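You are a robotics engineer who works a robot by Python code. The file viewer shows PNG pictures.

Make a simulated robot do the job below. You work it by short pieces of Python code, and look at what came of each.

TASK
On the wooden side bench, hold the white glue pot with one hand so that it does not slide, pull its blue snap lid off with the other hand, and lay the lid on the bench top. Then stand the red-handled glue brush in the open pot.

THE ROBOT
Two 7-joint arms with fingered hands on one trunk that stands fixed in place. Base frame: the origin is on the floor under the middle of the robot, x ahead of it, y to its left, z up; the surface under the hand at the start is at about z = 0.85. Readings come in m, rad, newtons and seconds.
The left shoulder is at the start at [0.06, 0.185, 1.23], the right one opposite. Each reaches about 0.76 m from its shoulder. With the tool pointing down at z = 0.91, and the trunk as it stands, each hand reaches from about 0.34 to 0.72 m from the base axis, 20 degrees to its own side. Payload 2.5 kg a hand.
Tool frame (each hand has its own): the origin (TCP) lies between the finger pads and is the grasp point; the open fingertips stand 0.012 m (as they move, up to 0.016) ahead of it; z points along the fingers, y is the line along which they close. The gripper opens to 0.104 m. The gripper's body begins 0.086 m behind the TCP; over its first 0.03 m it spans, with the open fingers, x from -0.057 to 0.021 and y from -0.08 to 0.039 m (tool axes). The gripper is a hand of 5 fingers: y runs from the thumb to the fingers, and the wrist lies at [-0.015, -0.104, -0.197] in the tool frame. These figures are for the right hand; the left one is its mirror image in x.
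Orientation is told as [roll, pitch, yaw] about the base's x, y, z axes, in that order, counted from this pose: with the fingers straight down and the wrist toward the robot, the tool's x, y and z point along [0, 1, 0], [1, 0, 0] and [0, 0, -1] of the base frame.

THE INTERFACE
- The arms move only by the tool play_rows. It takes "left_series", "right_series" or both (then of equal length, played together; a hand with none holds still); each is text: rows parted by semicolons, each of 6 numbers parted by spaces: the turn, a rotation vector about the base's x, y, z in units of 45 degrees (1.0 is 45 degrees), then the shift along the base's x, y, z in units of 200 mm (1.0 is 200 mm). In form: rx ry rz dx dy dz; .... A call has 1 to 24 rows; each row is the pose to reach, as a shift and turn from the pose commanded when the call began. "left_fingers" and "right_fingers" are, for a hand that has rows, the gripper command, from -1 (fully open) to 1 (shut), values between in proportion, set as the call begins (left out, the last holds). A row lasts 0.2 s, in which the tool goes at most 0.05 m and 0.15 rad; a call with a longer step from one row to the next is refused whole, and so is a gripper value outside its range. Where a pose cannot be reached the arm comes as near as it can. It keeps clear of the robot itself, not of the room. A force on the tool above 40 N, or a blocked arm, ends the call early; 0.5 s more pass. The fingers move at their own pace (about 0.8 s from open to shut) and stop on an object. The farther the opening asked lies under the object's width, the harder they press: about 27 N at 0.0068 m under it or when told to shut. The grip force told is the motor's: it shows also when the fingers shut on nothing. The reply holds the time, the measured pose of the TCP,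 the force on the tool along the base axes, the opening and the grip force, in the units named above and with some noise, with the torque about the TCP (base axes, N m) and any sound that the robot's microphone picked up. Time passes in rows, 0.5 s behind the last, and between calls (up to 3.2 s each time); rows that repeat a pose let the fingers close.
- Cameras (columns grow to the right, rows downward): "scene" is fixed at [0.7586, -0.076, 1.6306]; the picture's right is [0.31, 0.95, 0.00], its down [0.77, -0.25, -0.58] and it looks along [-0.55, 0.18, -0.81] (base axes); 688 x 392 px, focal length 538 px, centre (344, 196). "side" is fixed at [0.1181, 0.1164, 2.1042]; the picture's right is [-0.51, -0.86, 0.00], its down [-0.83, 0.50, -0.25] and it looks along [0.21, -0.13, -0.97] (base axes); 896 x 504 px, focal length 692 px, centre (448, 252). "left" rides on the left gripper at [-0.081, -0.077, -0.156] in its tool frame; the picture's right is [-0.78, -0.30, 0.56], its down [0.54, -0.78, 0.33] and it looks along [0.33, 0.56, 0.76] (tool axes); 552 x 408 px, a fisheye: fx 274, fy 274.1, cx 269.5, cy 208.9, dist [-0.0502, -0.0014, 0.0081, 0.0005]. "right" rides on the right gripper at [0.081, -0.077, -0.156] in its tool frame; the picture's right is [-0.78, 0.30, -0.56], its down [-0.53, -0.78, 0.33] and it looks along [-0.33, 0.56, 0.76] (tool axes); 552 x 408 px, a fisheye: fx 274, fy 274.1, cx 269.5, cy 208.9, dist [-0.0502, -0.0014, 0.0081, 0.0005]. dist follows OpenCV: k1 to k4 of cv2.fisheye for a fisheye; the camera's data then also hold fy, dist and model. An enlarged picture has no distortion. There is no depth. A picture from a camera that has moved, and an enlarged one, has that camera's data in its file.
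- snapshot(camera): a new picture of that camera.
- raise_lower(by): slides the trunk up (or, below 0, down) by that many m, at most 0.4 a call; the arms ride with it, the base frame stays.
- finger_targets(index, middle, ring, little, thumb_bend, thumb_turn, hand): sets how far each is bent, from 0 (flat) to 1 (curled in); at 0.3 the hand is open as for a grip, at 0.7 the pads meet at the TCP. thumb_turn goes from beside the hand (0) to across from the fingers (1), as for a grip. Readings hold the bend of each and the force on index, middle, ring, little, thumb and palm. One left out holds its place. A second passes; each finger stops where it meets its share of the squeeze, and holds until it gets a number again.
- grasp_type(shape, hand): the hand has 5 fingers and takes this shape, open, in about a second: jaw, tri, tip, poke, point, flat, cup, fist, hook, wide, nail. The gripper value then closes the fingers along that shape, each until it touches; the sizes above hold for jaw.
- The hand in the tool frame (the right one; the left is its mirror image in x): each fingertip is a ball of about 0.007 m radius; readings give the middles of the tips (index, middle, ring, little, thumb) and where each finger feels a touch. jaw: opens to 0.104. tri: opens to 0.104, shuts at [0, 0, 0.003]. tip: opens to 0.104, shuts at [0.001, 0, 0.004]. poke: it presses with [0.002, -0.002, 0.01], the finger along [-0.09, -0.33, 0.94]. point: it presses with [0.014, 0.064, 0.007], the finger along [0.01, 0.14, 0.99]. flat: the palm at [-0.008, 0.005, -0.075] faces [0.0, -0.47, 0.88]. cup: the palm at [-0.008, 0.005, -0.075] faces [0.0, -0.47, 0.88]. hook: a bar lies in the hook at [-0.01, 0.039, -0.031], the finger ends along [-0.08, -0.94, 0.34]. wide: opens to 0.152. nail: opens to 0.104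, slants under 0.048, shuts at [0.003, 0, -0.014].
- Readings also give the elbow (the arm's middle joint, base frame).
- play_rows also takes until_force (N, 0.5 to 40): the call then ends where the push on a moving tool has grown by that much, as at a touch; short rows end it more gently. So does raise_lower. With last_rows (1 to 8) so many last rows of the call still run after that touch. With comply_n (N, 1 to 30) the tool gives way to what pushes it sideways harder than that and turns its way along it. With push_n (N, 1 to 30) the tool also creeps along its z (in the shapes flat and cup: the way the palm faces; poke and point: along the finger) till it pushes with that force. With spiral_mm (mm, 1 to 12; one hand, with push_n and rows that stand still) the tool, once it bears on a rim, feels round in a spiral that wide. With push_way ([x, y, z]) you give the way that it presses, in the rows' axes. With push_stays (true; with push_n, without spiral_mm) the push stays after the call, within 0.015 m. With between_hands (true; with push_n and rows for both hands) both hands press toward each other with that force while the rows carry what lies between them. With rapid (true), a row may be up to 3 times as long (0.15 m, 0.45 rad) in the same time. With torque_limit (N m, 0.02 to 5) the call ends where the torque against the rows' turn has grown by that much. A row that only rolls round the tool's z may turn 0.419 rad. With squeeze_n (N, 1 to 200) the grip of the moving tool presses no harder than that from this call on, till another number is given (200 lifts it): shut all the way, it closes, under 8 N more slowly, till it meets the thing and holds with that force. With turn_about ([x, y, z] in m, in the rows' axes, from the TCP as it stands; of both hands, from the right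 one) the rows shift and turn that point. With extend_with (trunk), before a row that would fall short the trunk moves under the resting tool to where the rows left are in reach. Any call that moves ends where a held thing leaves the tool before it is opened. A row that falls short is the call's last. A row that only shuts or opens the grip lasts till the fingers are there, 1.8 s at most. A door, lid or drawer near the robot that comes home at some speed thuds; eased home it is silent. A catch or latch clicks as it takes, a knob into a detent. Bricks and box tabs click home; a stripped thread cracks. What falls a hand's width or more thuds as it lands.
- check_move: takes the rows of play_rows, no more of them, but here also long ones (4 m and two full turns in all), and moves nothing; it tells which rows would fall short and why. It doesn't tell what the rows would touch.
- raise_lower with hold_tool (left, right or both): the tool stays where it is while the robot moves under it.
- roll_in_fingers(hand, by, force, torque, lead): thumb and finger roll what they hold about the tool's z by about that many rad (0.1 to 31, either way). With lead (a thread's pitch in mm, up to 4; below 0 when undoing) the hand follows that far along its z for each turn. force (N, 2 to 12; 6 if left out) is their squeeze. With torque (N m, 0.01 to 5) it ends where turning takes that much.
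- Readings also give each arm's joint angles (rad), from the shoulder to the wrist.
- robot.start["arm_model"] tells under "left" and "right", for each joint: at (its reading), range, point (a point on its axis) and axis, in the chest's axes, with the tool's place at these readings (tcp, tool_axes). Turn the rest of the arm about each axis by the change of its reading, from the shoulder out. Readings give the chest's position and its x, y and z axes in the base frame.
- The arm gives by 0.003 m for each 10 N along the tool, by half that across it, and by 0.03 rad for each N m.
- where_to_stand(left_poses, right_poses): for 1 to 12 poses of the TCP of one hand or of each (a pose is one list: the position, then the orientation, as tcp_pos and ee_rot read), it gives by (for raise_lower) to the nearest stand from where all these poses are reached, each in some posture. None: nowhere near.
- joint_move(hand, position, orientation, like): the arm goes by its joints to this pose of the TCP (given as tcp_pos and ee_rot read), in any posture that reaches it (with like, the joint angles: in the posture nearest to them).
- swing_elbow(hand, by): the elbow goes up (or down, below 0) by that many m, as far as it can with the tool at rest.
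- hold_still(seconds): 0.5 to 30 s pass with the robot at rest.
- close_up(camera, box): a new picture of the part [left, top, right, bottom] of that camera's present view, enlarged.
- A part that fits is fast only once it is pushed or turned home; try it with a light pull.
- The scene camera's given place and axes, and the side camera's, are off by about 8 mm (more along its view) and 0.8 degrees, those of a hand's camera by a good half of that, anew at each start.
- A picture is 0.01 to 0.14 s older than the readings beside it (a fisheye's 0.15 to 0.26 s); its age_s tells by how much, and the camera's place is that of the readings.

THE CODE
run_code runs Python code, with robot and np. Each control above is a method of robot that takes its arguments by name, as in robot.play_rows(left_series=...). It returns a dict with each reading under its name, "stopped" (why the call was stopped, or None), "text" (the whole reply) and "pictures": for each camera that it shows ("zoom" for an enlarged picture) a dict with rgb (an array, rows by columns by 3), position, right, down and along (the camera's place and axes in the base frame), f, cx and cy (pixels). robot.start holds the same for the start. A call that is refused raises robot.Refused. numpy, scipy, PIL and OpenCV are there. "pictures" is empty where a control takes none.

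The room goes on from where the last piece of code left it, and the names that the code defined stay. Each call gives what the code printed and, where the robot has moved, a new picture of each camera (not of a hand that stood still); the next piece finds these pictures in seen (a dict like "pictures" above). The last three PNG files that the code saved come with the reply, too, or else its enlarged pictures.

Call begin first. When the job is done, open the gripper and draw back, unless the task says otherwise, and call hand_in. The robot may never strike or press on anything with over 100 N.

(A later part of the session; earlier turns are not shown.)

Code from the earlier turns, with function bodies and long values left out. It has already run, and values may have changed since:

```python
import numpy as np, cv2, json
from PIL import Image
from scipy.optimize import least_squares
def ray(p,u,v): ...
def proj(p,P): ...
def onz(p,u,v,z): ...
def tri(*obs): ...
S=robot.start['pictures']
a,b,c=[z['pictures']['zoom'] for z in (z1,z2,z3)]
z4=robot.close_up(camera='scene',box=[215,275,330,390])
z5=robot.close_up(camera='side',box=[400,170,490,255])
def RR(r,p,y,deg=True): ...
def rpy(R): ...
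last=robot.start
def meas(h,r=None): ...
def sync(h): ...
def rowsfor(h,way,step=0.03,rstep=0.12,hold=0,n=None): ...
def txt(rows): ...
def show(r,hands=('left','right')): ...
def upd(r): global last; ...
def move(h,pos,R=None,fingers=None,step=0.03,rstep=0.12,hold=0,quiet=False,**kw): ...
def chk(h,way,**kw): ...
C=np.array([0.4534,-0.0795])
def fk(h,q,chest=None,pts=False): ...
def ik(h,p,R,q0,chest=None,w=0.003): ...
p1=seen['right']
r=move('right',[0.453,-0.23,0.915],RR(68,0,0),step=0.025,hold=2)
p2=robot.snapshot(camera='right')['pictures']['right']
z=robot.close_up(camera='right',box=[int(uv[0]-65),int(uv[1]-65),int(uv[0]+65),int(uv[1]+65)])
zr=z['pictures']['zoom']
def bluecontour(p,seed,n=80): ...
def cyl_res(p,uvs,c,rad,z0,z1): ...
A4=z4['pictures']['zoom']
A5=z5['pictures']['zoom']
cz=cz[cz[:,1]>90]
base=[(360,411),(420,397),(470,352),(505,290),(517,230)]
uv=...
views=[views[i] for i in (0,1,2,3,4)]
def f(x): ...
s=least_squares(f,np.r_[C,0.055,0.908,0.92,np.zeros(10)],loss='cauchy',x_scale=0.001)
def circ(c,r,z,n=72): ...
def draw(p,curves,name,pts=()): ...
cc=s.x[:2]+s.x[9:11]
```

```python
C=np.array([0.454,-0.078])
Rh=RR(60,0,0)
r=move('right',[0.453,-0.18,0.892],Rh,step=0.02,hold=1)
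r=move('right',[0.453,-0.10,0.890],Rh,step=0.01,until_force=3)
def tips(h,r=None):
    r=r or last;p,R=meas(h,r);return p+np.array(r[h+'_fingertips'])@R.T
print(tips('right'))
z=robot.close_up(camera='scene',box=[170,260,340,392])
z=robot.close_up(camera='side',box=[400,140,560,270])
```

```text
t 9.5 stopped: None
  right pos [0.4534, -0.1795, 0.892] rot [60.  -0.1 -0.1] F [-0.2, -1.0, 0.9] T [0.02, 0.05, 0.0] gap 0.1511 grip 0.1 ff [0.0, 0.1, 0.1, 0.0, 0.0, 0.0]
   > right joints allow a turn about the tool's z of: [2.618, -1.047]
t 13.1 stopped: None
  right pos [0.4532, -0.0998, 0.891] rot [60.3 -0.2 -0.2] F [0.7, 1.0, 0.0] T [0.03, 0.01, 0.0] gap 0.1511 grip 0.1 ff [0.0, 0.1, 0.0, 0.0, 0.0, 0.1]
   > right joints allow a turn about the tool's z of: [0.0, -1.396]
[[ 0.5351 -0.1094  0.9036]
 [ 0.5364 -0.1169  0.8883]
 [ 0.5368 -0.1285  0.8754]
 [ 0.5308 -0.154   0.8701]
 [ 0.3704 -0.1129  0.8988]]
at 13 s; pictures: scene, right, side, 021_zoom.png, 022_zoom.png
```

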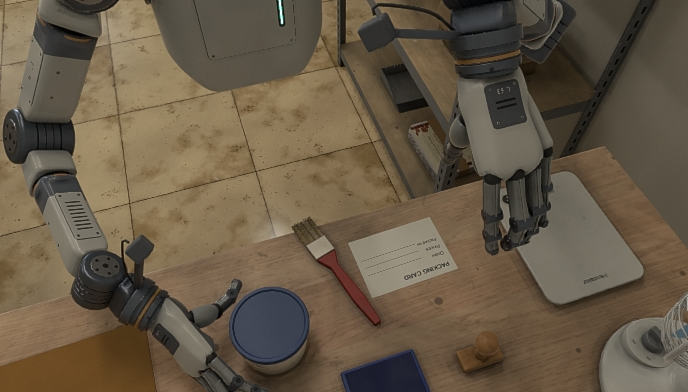

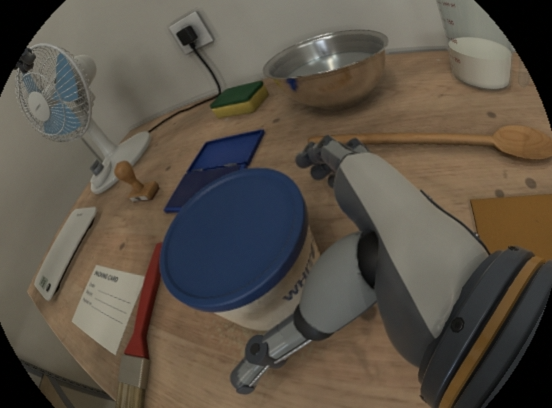

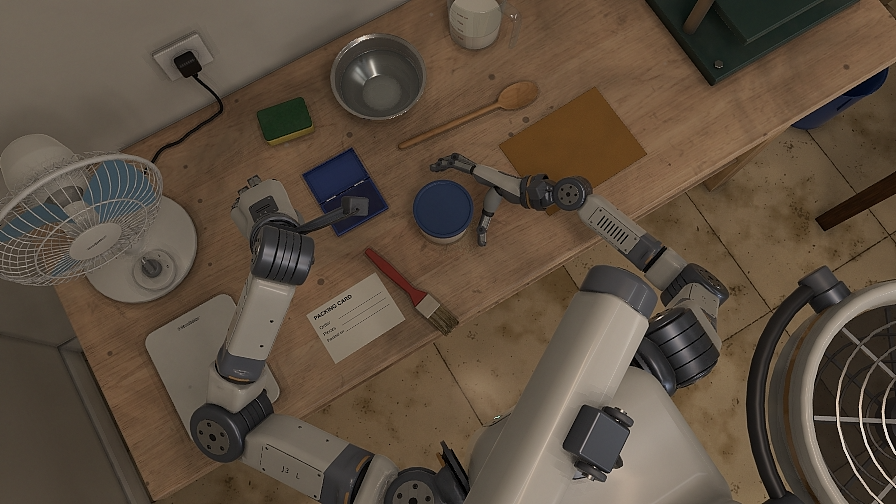

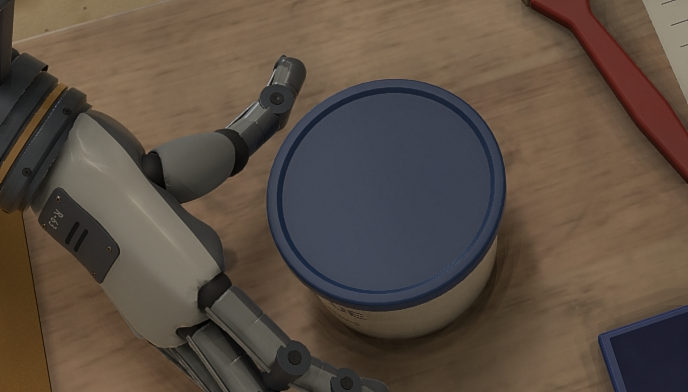

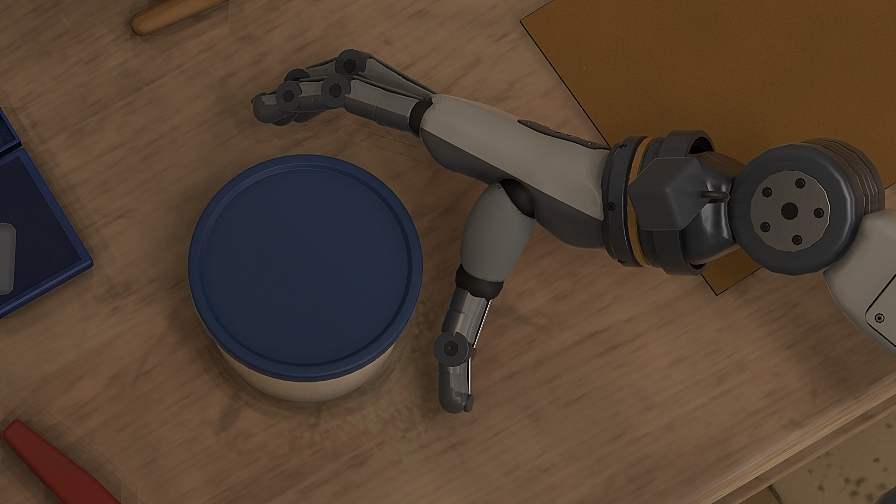

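```python
r=move('right',[0.453,-0.10,0.870],Rh,step=0.002,until_force=2.5)
print(tips('right'));print(r['text'])
```

```text
t 15.7 stopped: stopped in row 10 (right hand): the force on the tool changed by as much as was asked; the commanded pose now lies on the row's line, as far along as the tool got
  right pos [0.4533, -0.1002, 0.8754] rot [60.  -0.4 -0.2] F [-0.5, -0.1, 1.1] T [-0.07, -0.12, -0.02] gap 0.1512 grip 0.1 ff [0.1, 0.0, 0.0, 1.7, 0.1, 0.0]
   > right joints allow a turn about the tool's z of: [0.0, -1.222]
   > stopped in row 10 (right hand): the force on the tool changed by as much as was asked; the commanded pose now lies on the row's line, as far along as the tool got
[[ 0.5352 -0.1098  0.8883]
 [ 0.5365 -0.1174  0.873 ]
 [ 0.5369 -0.129   0.8602]
 [ 0.5309 -0.1545  0.8549]
 [ 0.3705 -0.1132  0.883 ]]
time_s: 15.7
left_tcp_pos: [0.4836, 0.1577, 1.1481]
left_ee_rot: [-0.001, 0.0, 0.001]
left_contact_force: [0.1, -0.5, -0.6]
left_ft_torque: [0.02, 0.0, 0.0]
left_finger_gap: 0.1034
left_grip_force: 0.2
left_shape: jaw
left_bend: [0.3, 0.3, 0.3, 0.3, 0.3, 0.97]
left_finger forces: [0.0, 0.0, 0.1, 0.0, 0.0, 0.1]
left_fingertips: [[-0.006, 0.058, 0.0028], [0.0109, 0.0593, 0.0038], [0.0281, 0.0604, 0.0001], [0.043, 0.0568, -0.0192], [-0.0003, -0.0589, 0.0013]]
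left_joint angles: [1.26, 0.67, -0.707, 1.908, 0.93, -1.89, 0.806]
left_elbow: [0.2734, 0.3428, 1.1772]
right_tcp_pos: [0.4533, -0.1002, 0.8754]
right_ee_rot: [1.048, -0.007, -0.004]
right_contact_force: [-0.5, -0.1, 1.1]
right_ft_torque: [-0.07, -0.12, -0.02]
right_finger_gap: 0.1512
right_grip_force: 0.1
right_shape: wide
right_bend: [0.14, 0.16, 0.13, 0.0, 0.0, 1.0]
right_finger forces: [0.1, 0.0, 0.0, 1.7, 0.1, 0.0]
right_fingertips: [[0.006, 0.082, -0.0142], [-0.011, 0.0832, -0.0131], [-0.0279, 0.0836, -0.0168], [-0.0452, 0.0777, -0.0363], [0.0004, -0.0827, -0.0156]]
right_touch: [-, -, -, [-0.0487, 0.0771, -0.0353], -]
right_joint angles: [0.073, 0.586, -0.304, 1.557, 1.616, -0.654, 0.042]
right_elbow: [0.0948, -0.3288, 1.0021]
right joints allow a turn about the tool's z of: [0.0, -1.222]
trunk travel left (down, up): [-0.625, 0.315]
chest position: [-0.0008, 0.0004, 1.2296]
chest axes: [[1.0, 0.0, 0.0003], [0.0, 1.0, -0.0001], [-0.0003, 0.0001, 1.0]]
stopped in row 10 (right hand): the force on the tool changed by as much as was asked; the commanded pose now lies on the row's line, as far along as the tool got
at 16 s; pictures: scene, right, side
```

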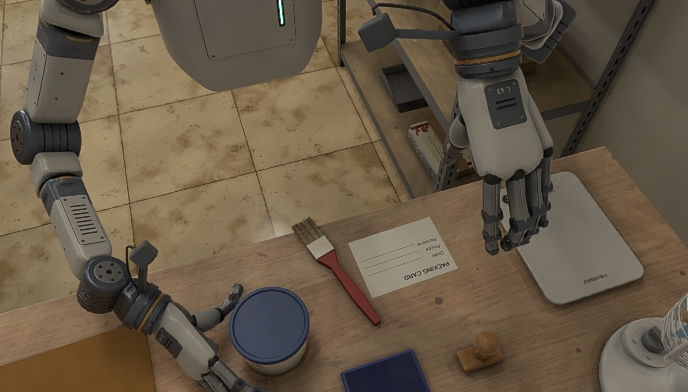

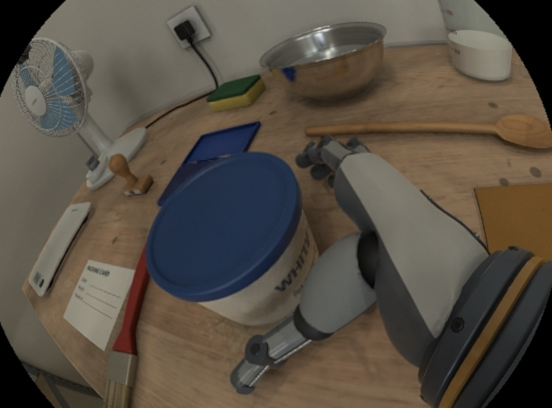

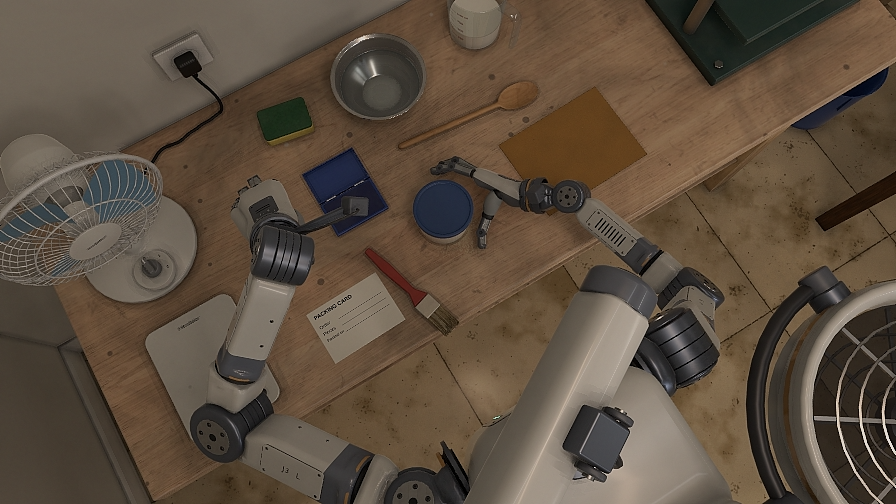

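```python
ZT=0.849
r=move('right',[0.4535,-0.10,0.8865],Rh,step=0.006)
r=move('right',[0.4535,-0.085,0.8865],Rh,step=0.004,until_force=3)
r=move('right',[0.4535,-0.085,0.8865],Rh,fingers=-0.6,hold=3)
print(tips('right'),r.get('right_touch'))
z=robot.close_up(camera='scene',box=[170,260,340,392])
z=robot.close_up(camera='side',box=[400,140,560,270])
```

```text
t 16.3 stopped: None
  right pos [0.4524, -0.0993, 0.8847] rot [59.7  0.3  0.3] F [0.0, -0.2, -1.0] T [-0.01, -0.02, -0.01] gap 0.1513 grip 0.0 ff [0.0, 0.0, 0.0, 0.1, 0.0, 0.0]
   > right joints allow a turn about the tool's z of: [2.618, -1.222]
t 17.6 stopped: None
  right pos [0.453, -0.0842, 0.8864] rot [59.8  0.3  0.3] F [0.4, -0.2, -0.3] T [0.01, 0.01, 0.0] gap 0.1513 grip 0.0 ff [0.1, 0.1, 0.1, 0.0, 0.0, 0.0]
   > right joints allow a turn about the tool's z of: [0.0, -1.396]
t 19.4 stopped: None
  right pos [0.4528, -0.0843, 0.886] rot [59.8  0.3  0.3] F [0.1, 0.5, 0.6] T [0.01, -0.05, 0.01] gap 0.1227 grip 0.1 ff [0.0, 0.0, 0.0, 0.1, 0.0, 0.0]
   > right joints allow a turn about the tool's z of: [0.0, -1.396]
[[ 0.5196 -0.0836  0.8925]
 [ 0.5205 -0.0895  0.8764]
 [ 0.5224 -0.1021  0.8637]
 [ 0.5183 -0.127   0.861 ]
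 [ 0.3848 -0.0867  0.8876]] None
at 19 s; pictures: scene, right, side, 029_zoom.png, 030_zoom.png
```

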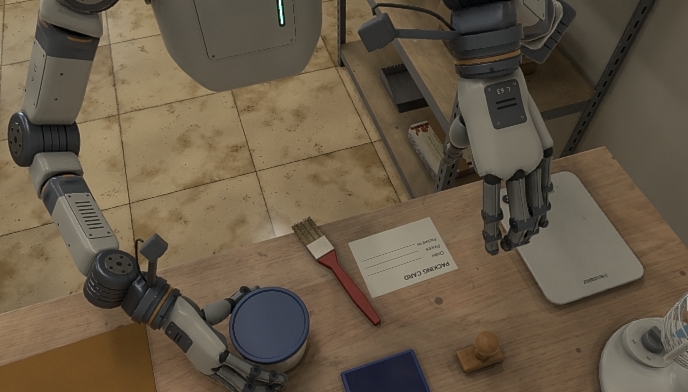

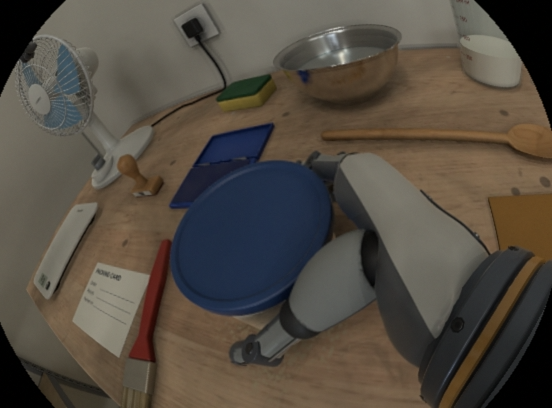

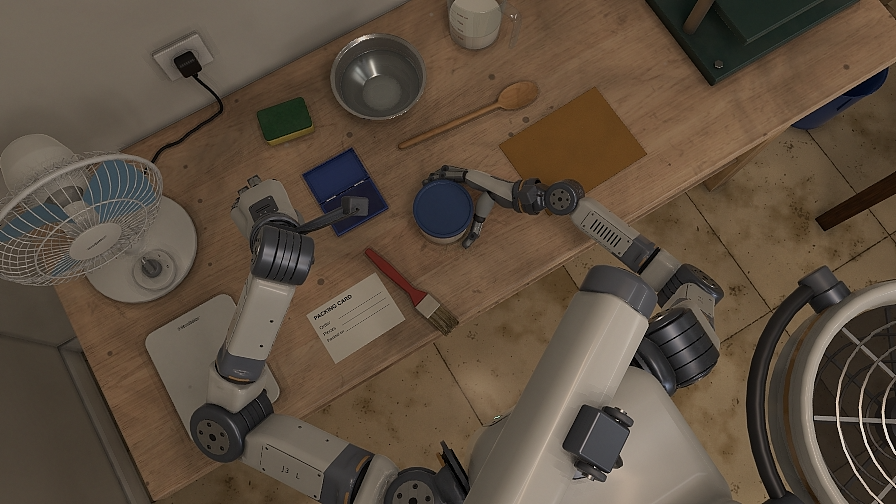

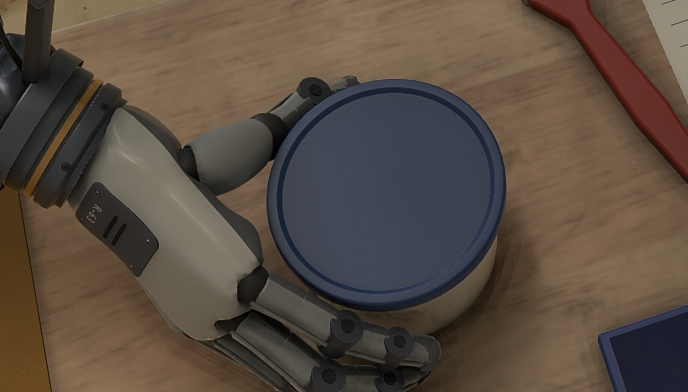

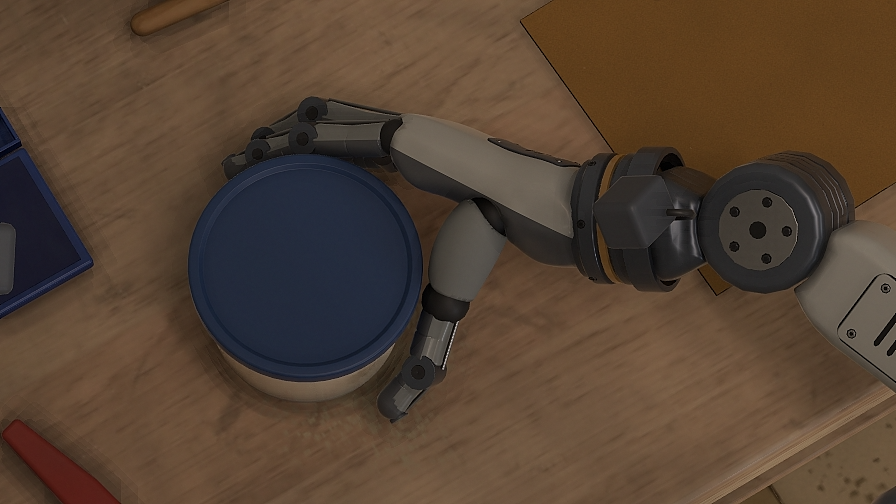

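```python
r=move('right',[0.4535,-0.085,0.8865],Rh,fingers=1,hold=5,squeeze_n=7)
print(tips('right'),r.get('right_touch'))
def touches(h,r=None):
    r=r or last;p,R=meas(h,r);T=r.get(h+'_touch')
    if T is None: return None
    return [None if (t is None or isinstance(t,str)) else (p+R@np.array(t)).round(4) for t in T]
try: print(touches('right',r))
except Exception as e: print(e)
z=robot.close_up(camera='scene',box=[170,260,340,392])
z=robot.close_up(camera='side',box=[400,140,560,270])
```

```text
t 21.3 stopped: None
  right pos [0.4529, -0.0844, 0.886] rot [59.8  0.3  0.2] F [0.3, -1.1, -0.1] T [-0.02, -0.01, -0.03] gap 0.1071 grip 7.0 ff [0.6, 1.8, 0.0, 0.0, 1.6, 0.0]
   > right joints allow a turn about the tool's z of: [0.0, -1.396]
[[ 0.5128 -0.0794  0.8907]
 [ 0.5041 -0.0868  0.8748]
 [ 0.506  -0.0981  0.862 ]
 [ 0.5105 -0.1225  0.8585]
 [ 0.3971 -0.084   0.8856]] [[0.0131, 0.0439, -0.0384], [-0.0112, 0.0454, 0.0031], None, None, [0.0012, -0.0489, -0.0027]]
[array([ 0.4971, -0.1108,  0.9164]), array([ 0.4983, -0.0872,  0.8745]), None, None, array([ 0.404 , -0.0863,  0.8886])]
at 21 s; pictures: scene, right, side, 033_zoom.png, 034_zoom.png
```

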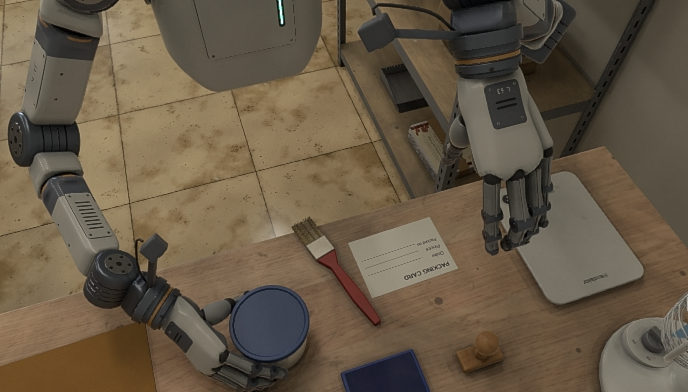

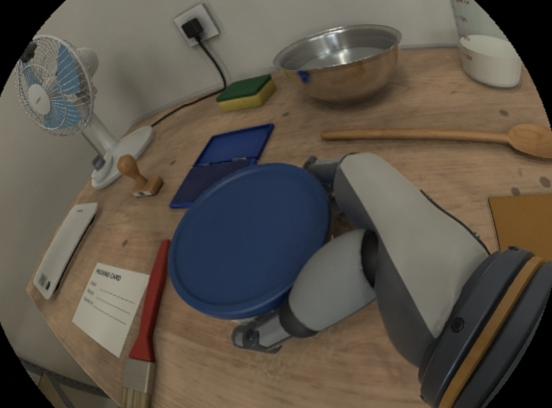

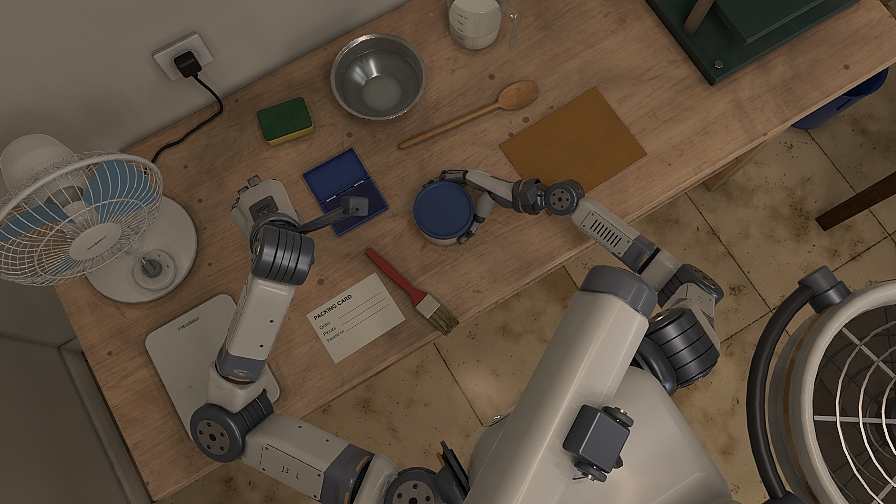

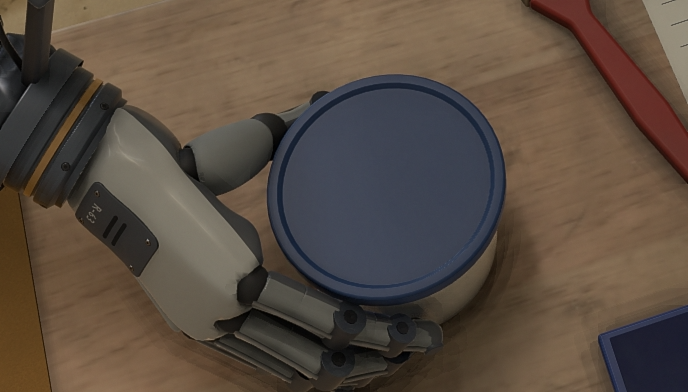

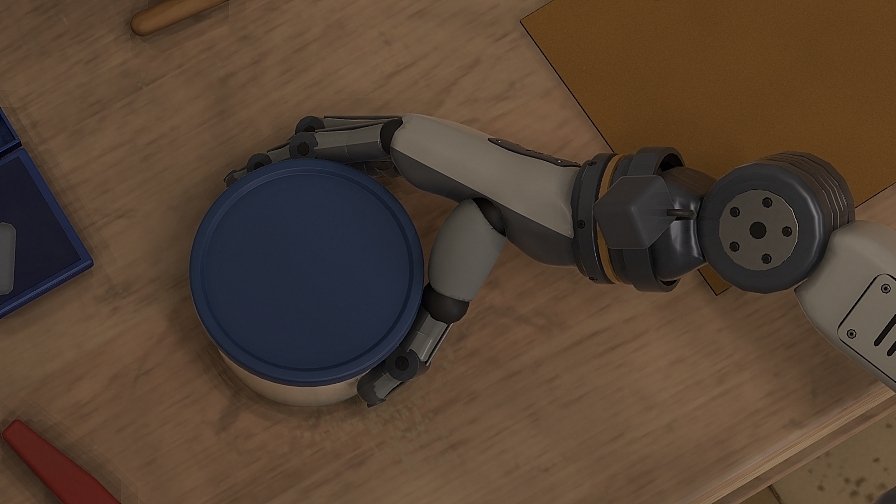

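```python
r=move('right',[0.4535,-0.085,0.8865],Rh,fingers=-0.6,hold=2,quiet=True)
r=move('right',[0.4535,-0.091,0.8855],Rh,step=0.003,hold=1,quiet=True)
r=move('right',[0.4535,-0.091,0.8855],Rh,fingers=1,hold=6,squeeze_n=7)
print(tips('right'),touches('right',r))
z=robot.close_up(camera='scene',box=[170,260,340,392])
z=robot.close_up(camera='side',box=[400,140,560,270])
```

```text
t 26.3 stopped: None
  right pos [0.4543, -0.0901, 0.8847] rot [59.7  0.2  0.3] F [0.3, 0.7, 1.8] T [-0.01, -0.01, 0.03] gap 0.091 grip 6.8 ff [2.6, 3.5, 0.0, 0.7, 6.1, 0.0]
   > right joints allow a turn about the tool's z of: [0.0, -1.396]
[[ 0.5078 -0.0836  0.8873]
 [ 0.5041 -0.0911  0.8724]
 [ 0.4989 -0.1033  0.8616]
 [ 0.4964 -0.1202  0.855 ]
 [ 0.3983 -0.0884  0.8838]] [array([ 0.5   , -0.0882,  0.8916]), array([ 0.4979, -0.0903,  0.8733]), None, array([ 0.4991, -0.1212,  0.8491]), array([ 0.4112, -0.1053,  0.8973])]
at 26 s; pictures: scene, right, side, 039_zoom.png, 040_zoom.png
```

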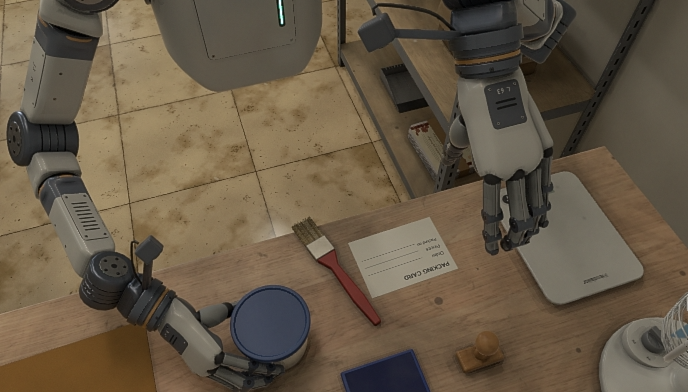

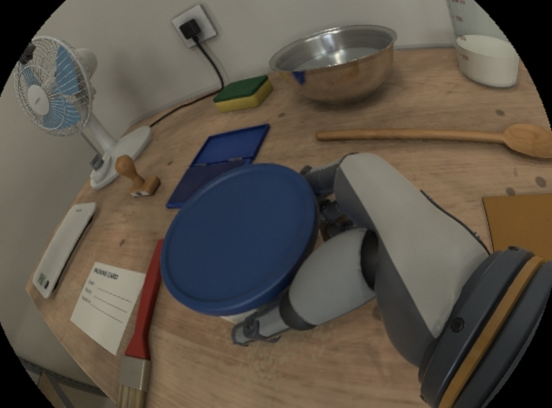

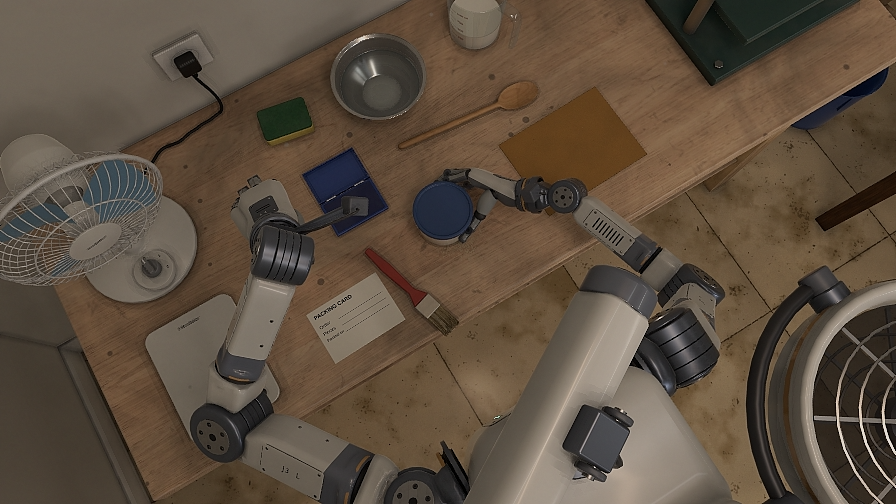

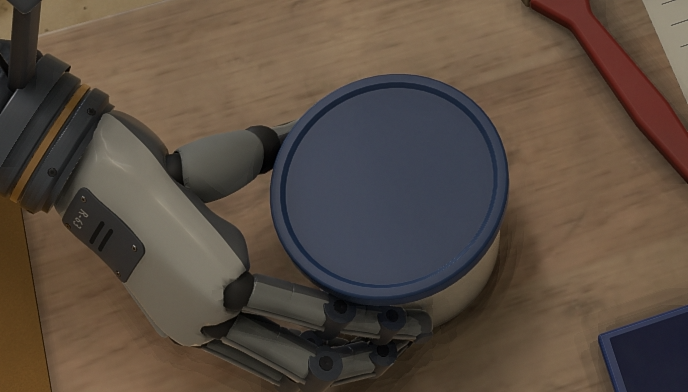

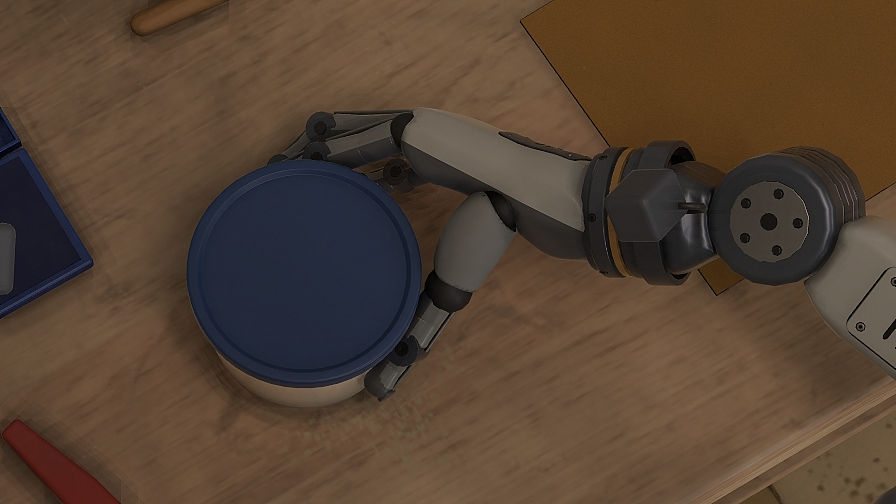

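```python
r=move('right',[0.4535,-0.091,0.8855],Rh,fingers=1,hold=4,squeeze_n=24)
print(tips('right'),touches('right',r))
for roll in (-10,-15,-20):
    print(roll);chk('left',[([0.452,-0.03,1.03],RR(roll,0,0)),([0.452,-0.076,0.97],RR(roll,0,0)),([0.452,-0.076,0.917],RR(roll,0,0))],step=0.03)
z=robot.close_up(camera='scene',box=[170,260,340,392])
z=robot.close_up(camera='side',box=[400,140,560,270])
```

```text
t 27.5 stopped: None
  right pos [0.454, -0.0902, 0.8848] rot [59.6  0.2  0.3] F [1.1, 0.2, -0.1] T [-0.04, -0.07, 0.06] gap 0.0902 grip 23.5 ff [11.5, 9.5, 2.2, 0.6, 22.9, 0.1]
   > right joints allow a turn about the tool's z of: [0.0, -1.396]
[[ 0.5049 -0.0843  0.8869]
 [ 0.5017 -0.0924  0.872 ]
 [ 0.4974 -0.1041  0.8608]
 [ 0.4957 -0.1205  0.855 ]
 [ 0.3999 -0.0873  0.8836]] [array([ 0.5008, -0.0886,  0.891 ]), array([ 0.4978, -0.091 ,  0.8733]), array([ 0.4931, -0.1028,  0.8616]), array([ 0.4961, -0.1206,  0.8494]), array([ 0.4046, -0.0872,  0.8847])]
-10
every row is in reach
left fingertips at the last pose, as now bent (base frame): [[0.51, -0.082, 0.915], [0.511, -0.066, 0.911], [0.512, -0.048, 0.912], [0.509, -0.03, 0.928], [0.393, -0.076, 0.915]]
-15
every row is in reach
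left fingertips at the last pose, as now bent (base frame): [[0.51, -0.083, 0.915], [0.511, -0.066, 0.91], [0.512, -0.049, 0.909], [0.509, -0.03, 0.924], [0.393, -0.076, 0.915]]
-20
every row is in reach
left fingertips at the last pose, as now bent (base frame): [[0.51, -0.083, 0.916], [0.511, -0.067, 0.909], [0.512, -0.05, 0.907], [0.509, -0.029, 0.92], [0.393, -0.076, 0.915]]
at 28 s; pictures: scene, side, 046_zoom.png, 047_zoom.png
```

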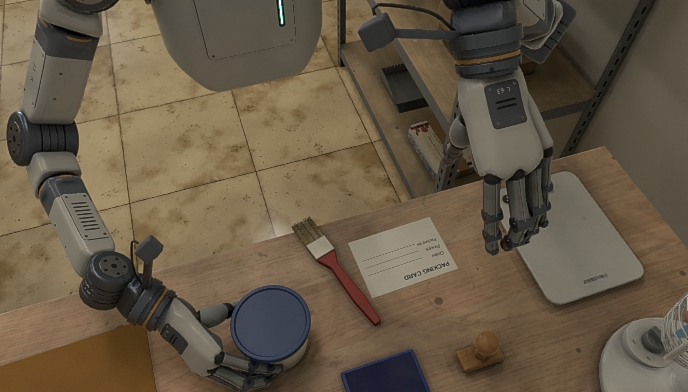

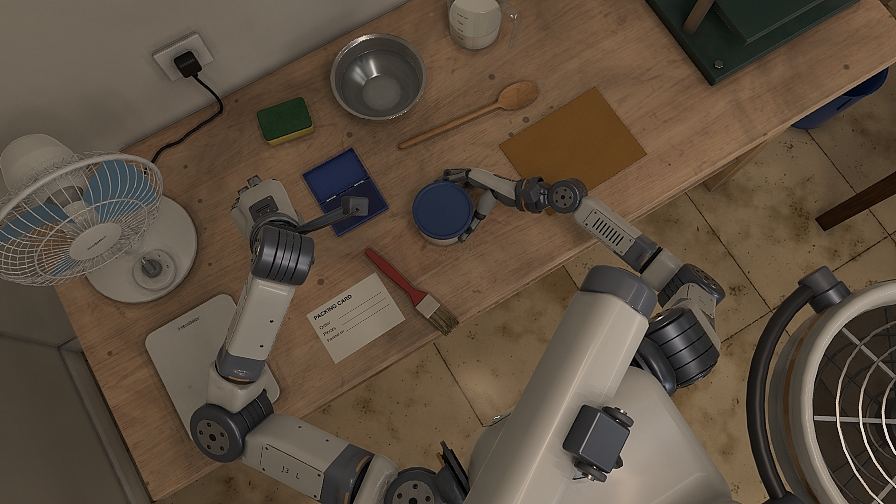

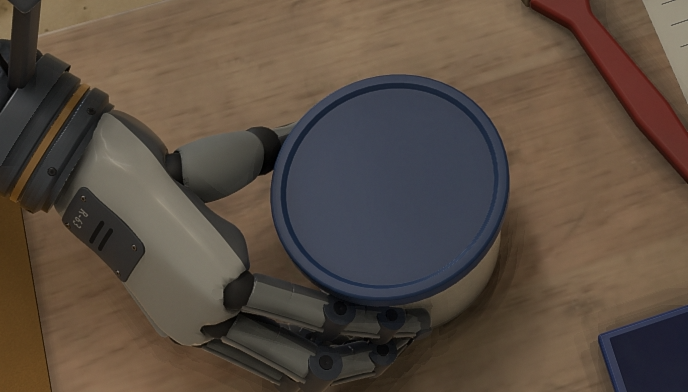

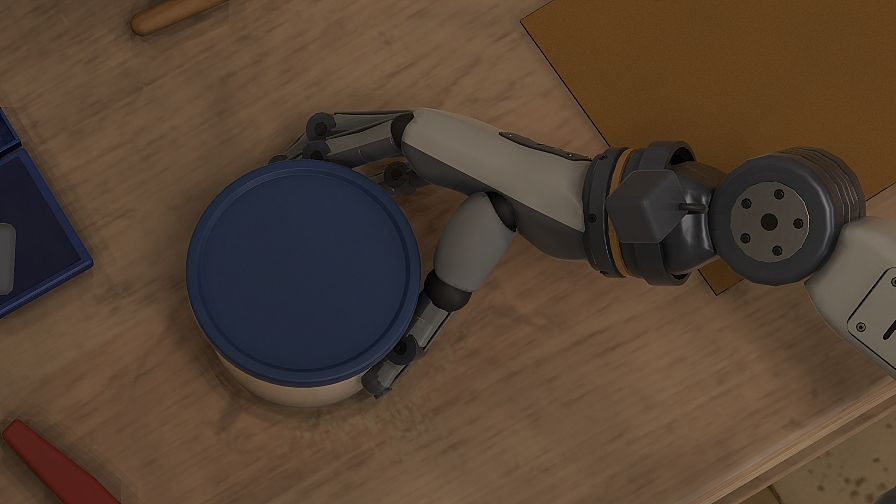

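```python
C=np.array([0.4525,-0.077])
r=upd(robot.grasp_type(shape='wide',hand='left'))
Rl=RR(-13,0,0)
r=move('left',[0.4525,-0.03,1.02],Rl,step=0.025)
r=move('left',[0.4525,-0.074,0.96],Rl,step=0.012,hold=2)
print(tips('left'),r['left_joint angles'],r['chest position']);show(r,('right',))
z=robot.close_up(camera='scene',box=[170,230,380,392])
z=robot.close_up(camera='side',box=[360,130,560,290])
```

```text
t 30.9 stopped: None
  left pos [0.4524, -0.0312, 1.0188] rot [-12.8   0.2  -0.1] F [-1.6, -0.3, 0.5] T [0.02, -0.03, -0.02] gap 0.1518 grip 0.1 ff [0.0, 0.1, 0.0, 0.0, 0.0, 0.0]
   > left joints allow a turn about the tool's z of: [3.142, -2.094]
t 33.0 stopped: None
  left pos [0.4525, -0.074, 0.9599] rot [-12.9   0.2  -0.1] F [0.3, -1.1, 0.1] T [-0.02, -0.04, -0.01] gap 0.1518 grip 0.2 ff [0.1, 0.0, 0.0, 0.1, 0.0, 0.0]
   > left joints allow a turn about the tool's z of: [2.618, -1.92]
[[ 0.534  -0.0764  0.9757]
 [ 0.5353 -0.0602  0.9699]
 [ 0.5358 -0.0434  0.9699]
 [ 0.5285 -0.0223  0.9839]
 [ 0.3684 -0.0703  0.975 ]] [0.97, 0.234, -1.218, 1.805, 0.435, -1.517, 1.384] [-0.0006, 0.0003, 1.2296]
t 33.0 stopped: None
  right pos [0.4539, -0.0904, 0.885] rot [59.6  0.1  0.2] F [-0.4, -0.1, 1.4] T [-0.05, -0.13, -0.03] gap 0.091 grip 24.1 ff [11.8, 8.8, 2.4, 2.1, 22.4, 0.1]
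   > left joints allow a turn about the tool's z of: [2.618, -1.92]
at 33 s; pictures: scene, left, side, 052_zoom.png, 053_zoom.png
```

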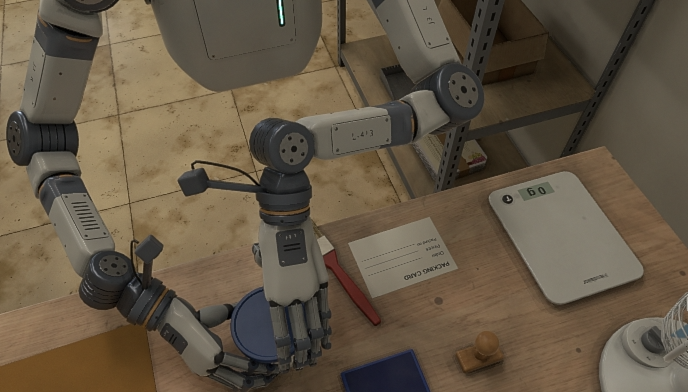

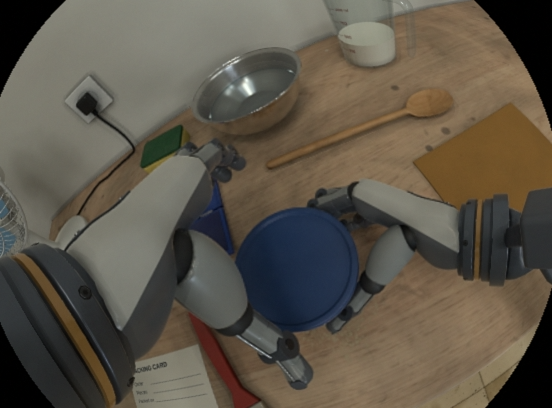

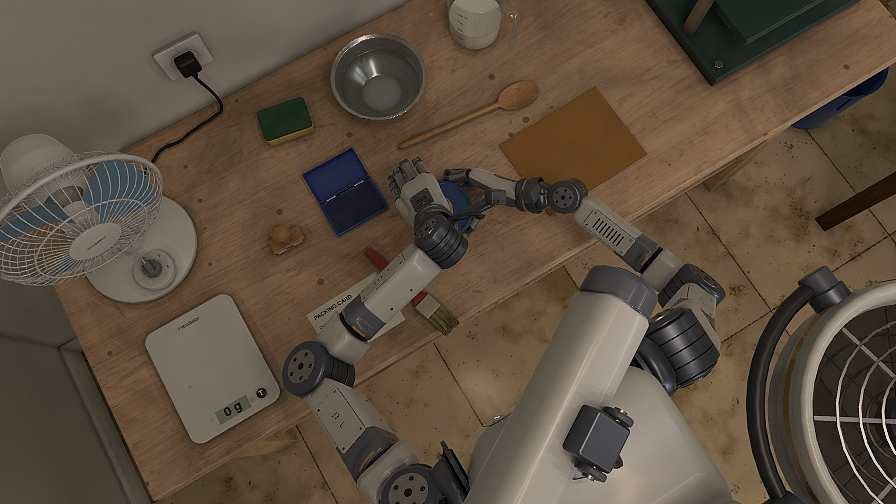

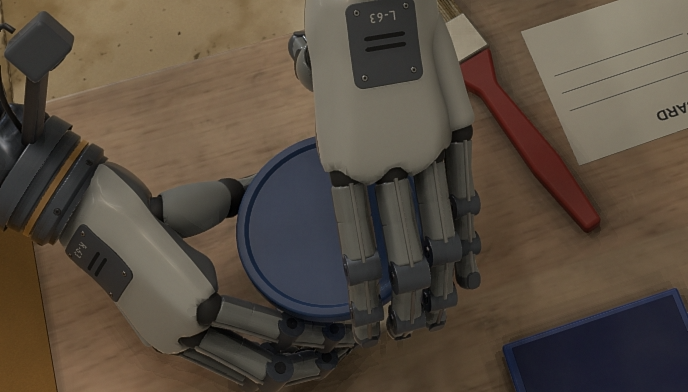

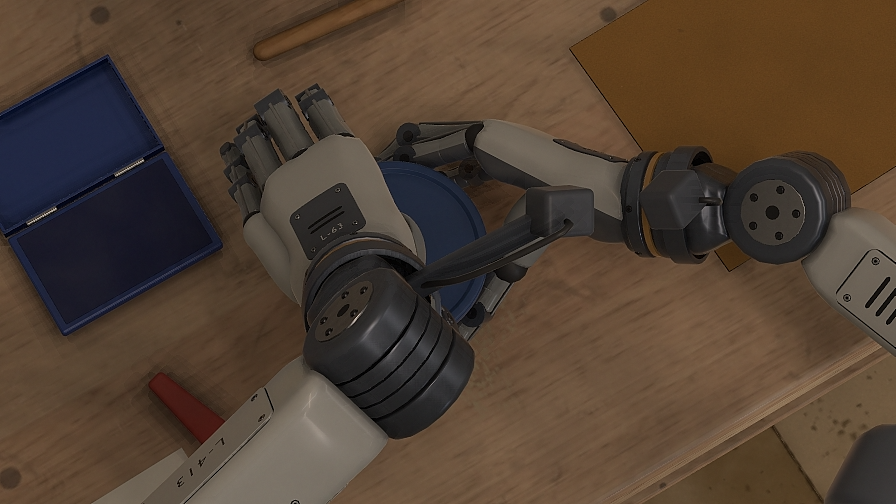

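```python
pl=robot.snapshot(camera='left')['pictures']['left'];pr=robot.snapshot(camera='right')['pictures']['right']
uv=proj(pl,[C[0],C[1],0.92])[0]
zl=robot.close_up(camera='left',box=[int(uv[0]-80),int(uv[1]-80),int(uv[0]+80),int(uv[1]+80)])['pictures']['zoom']
uv=proj(pr,[C[0],C[1],0.92])[0]
zr2=robot.close_up(camera='right',box=[int(uv[0]-95),int(uv[1]-95),int(uv[0]+95),int(uv[1]+95)])['pictures']['zoom']
draw(zl,[circ(C,0.054,0.9115),circ(C,0.054,0.922)],'o1.png')
draw(zr2,[circ(C,0.054,0.9115),circ(C,0.054,0.922)],'o2.png')
```

```text
at 33 s; pictures: o1.png, o2.png
```

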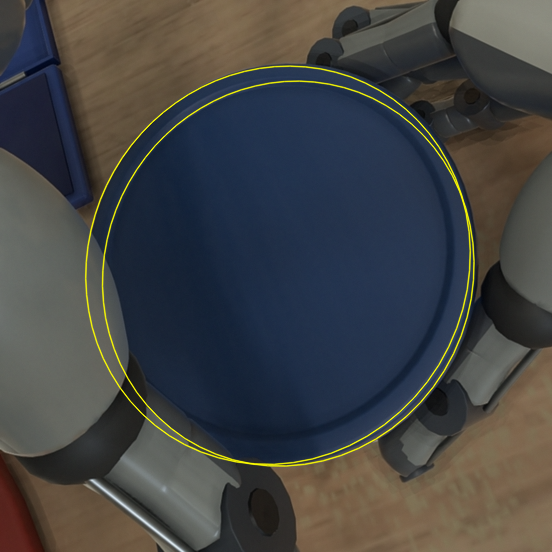

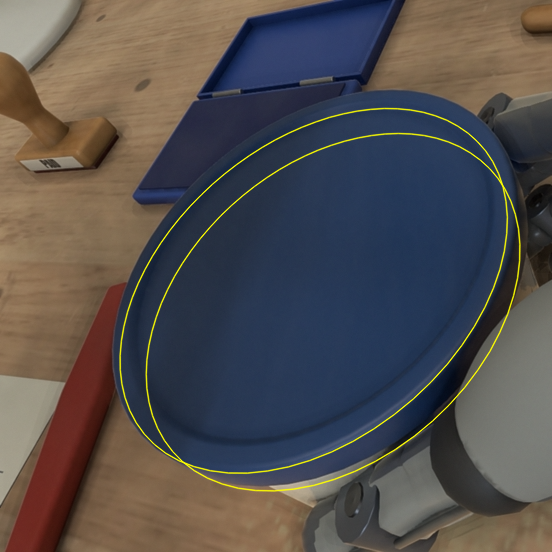

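```python
r=move('left',[0.453,-0.077,0.948],Rl,fingers=-0.14,step=0.004,hold=2)
print(tips('left'))
r=move('left',[0.453,-0.077,0.926],Rl,step=0.0015,until_force=2)
print(tips('left'),touches('left',r))
r=move('left',[0.453,-0.076,0.945],Rl,step=0.005,quiet=True)
```

```text
t 34.7 stopped: None
  left pos [0.4534, -0.0782, 0.9481] rot [-12.9   0.2  -0.1] F [-0.2, 0.3, 0.4] T [-0.02, -0.02, 0.02] gap 0.0862 grip 0.0 ff [0.1, 0.0, 0.0, 0.1, 0.1, 0.0]
   > left joints allow a turn about the tool's z of: [2.618, -1.745]
[[ 0.5022 -0.0846  0.9459]
 [ 0.5037 -0.0684  0.9414]
 [ 0.5044 -0.0508  0.9416]
 [ 0.504  -0.0323  0.9549]
 [ 0.4022 -0.0784  0.9452]]
t 36.6 stopped: stopped in row 7 (left hand): the force on the tool changed by as much as was asked; the commanded pose now lies on the row's line, as far along as the tool got
  left pos [0.4523, -0.0765, 0.9417] rot [-12.8   0.1  -0.1] F [0.3, 0.3, 0.6] T [0.03, -0.01, 0.02] gap 0.0853 grip 0.1 ff [0.1, 1.0, 0.1, 0.0, 0.0, 0.0]
   > left joints allow a turn about the tool's z of: [2.443, -1.745]
   > stopped in row 7 (left hand): the force on the tool changed by as much as was asked; the commanded pose now lies on the row's line, as far along as the tool got
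[[ 0.5034 -0.0828  0.939 ]
 [ 0.5033 -0.0668  0.9348]
 [ 0.5033 -0.0491  0.9354]
 [ 0.5029 -0.0306  0.9487]
 [ 0.4011 -0.0767  0.9387]] [None, array([ 0.5048, -0.0644,  0.9267]), None, None, None]
at 37 s; pictures: scene, left, side
```

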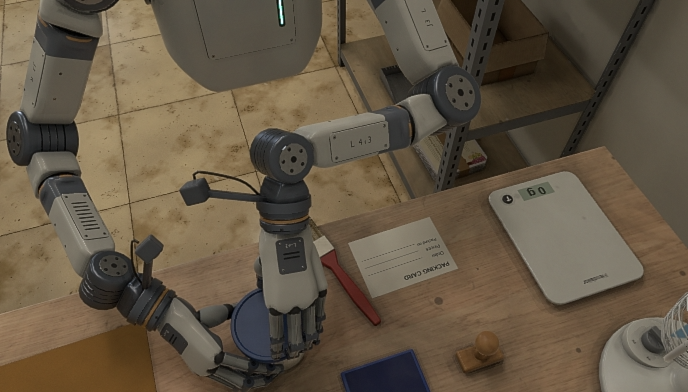

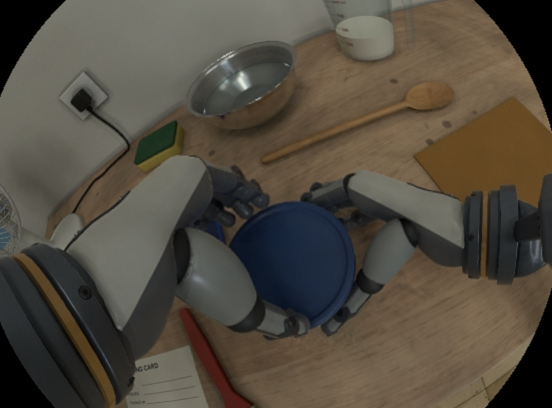

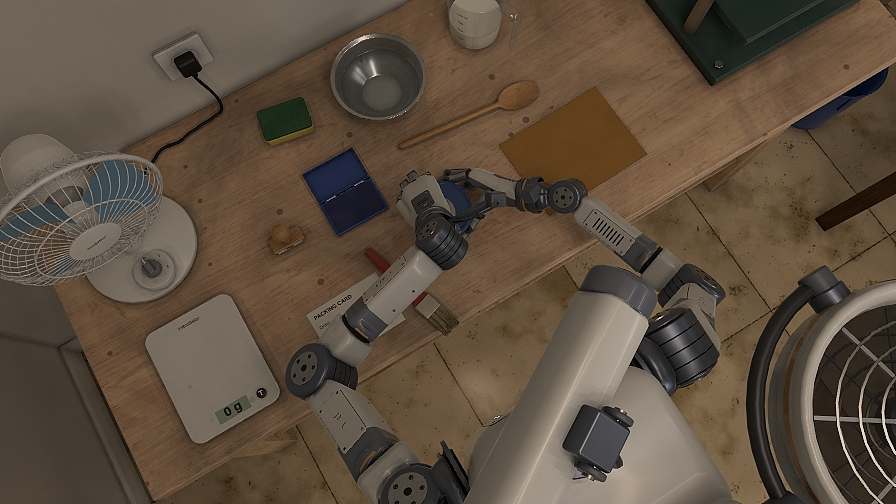

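```python
r=move('left',[0.453,-0.079,0.945],Rl,fingers=-0.75,hold=3,quiet=True)
r=move('left',[0.453,-0.079,0.9215],Rl,step=0.003,until_force=3)
print(tips('left'))
if not r['stopped']:
    r=move('left',[0.453,-0.079,0.9215],Rl,fingers=1,hold=7,squeeze_n=7)
    print(tips('left'),touches('left',r));show(r,('right',))
z=robot.close_up(camera='scene',box=[190,270,360,392])
z=robot.close_up(camera='right',box=[130,110,390,370])
```

```text
t 40.0 stopped: None
  left pos [0.454, -0.0798, 0.9211] rot [-13.1  -0.1  -0.2] F [-0.6, 0.2, -0.2] T [0.01, 0.0, 0.0] gap 0.1325 grip 0.2 ff [0.1, 0.0, 0.0, 0.1, 0.1, 0.1]
   > left joints allow a turn about the tool's z of: [1.047, -1.571]
[[ 0.5266 -0.0842  0.9291]
 [ 0.5264 -0.0679  0.9233]
 [ 0.5282 -0.0508  0.9231]
 [ 0.5226 -0.0321  0.9386]
 [ 0.3798 -0.0779  0.9279]]
t 43.3 stopped: None
  left pos [0.4538, -0.0788, 0.9228] rot [-13.3  -0.3  -0.1] F [2.6, -0.5, 2.8] T [-0.03, -0.06, 0.05] gap 0.1053 grip 6.9 ff [6.9, 2.7, 0.0, 0.0, 6.7, 0.0]
   > left joints allow a turn about the tool's z of: [1.047, -1.571]
[[ 0.5128 -0.0852  0.9222]
 [ 0.5113 -0.068   0.9168]
 [ 0.5074 -0.0523  0.9166]
 [ 0.5051 -0.0333  0.9288]
 [ 0.3923 -0.0788  0.9227]] [array([ 0.5056, -0.0848,  0.9262]), array([ 0.5055, -0.0693,  0.9173]), None, None, array([ 0.397 , -0.0779,  0.9264])]
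t 43.3 stopped: None
  right pos [0.4535, -0.0916, 0.8862] rot [59.5 -0.3  0.3] F [-0.9, -0.6, 1.6] T [-0.13, -0.16, -0.11] gap 0.0923 grip 23.7 ff [9.6, 9.3, 2.3, 2.9, 21.8, 0.0]
   > left joints allow a turn about the tool's z of: [1.047, -1.571]
at 43 s; pictures: scene, left, side, 066_zoom.png, 067_zoom.png
```

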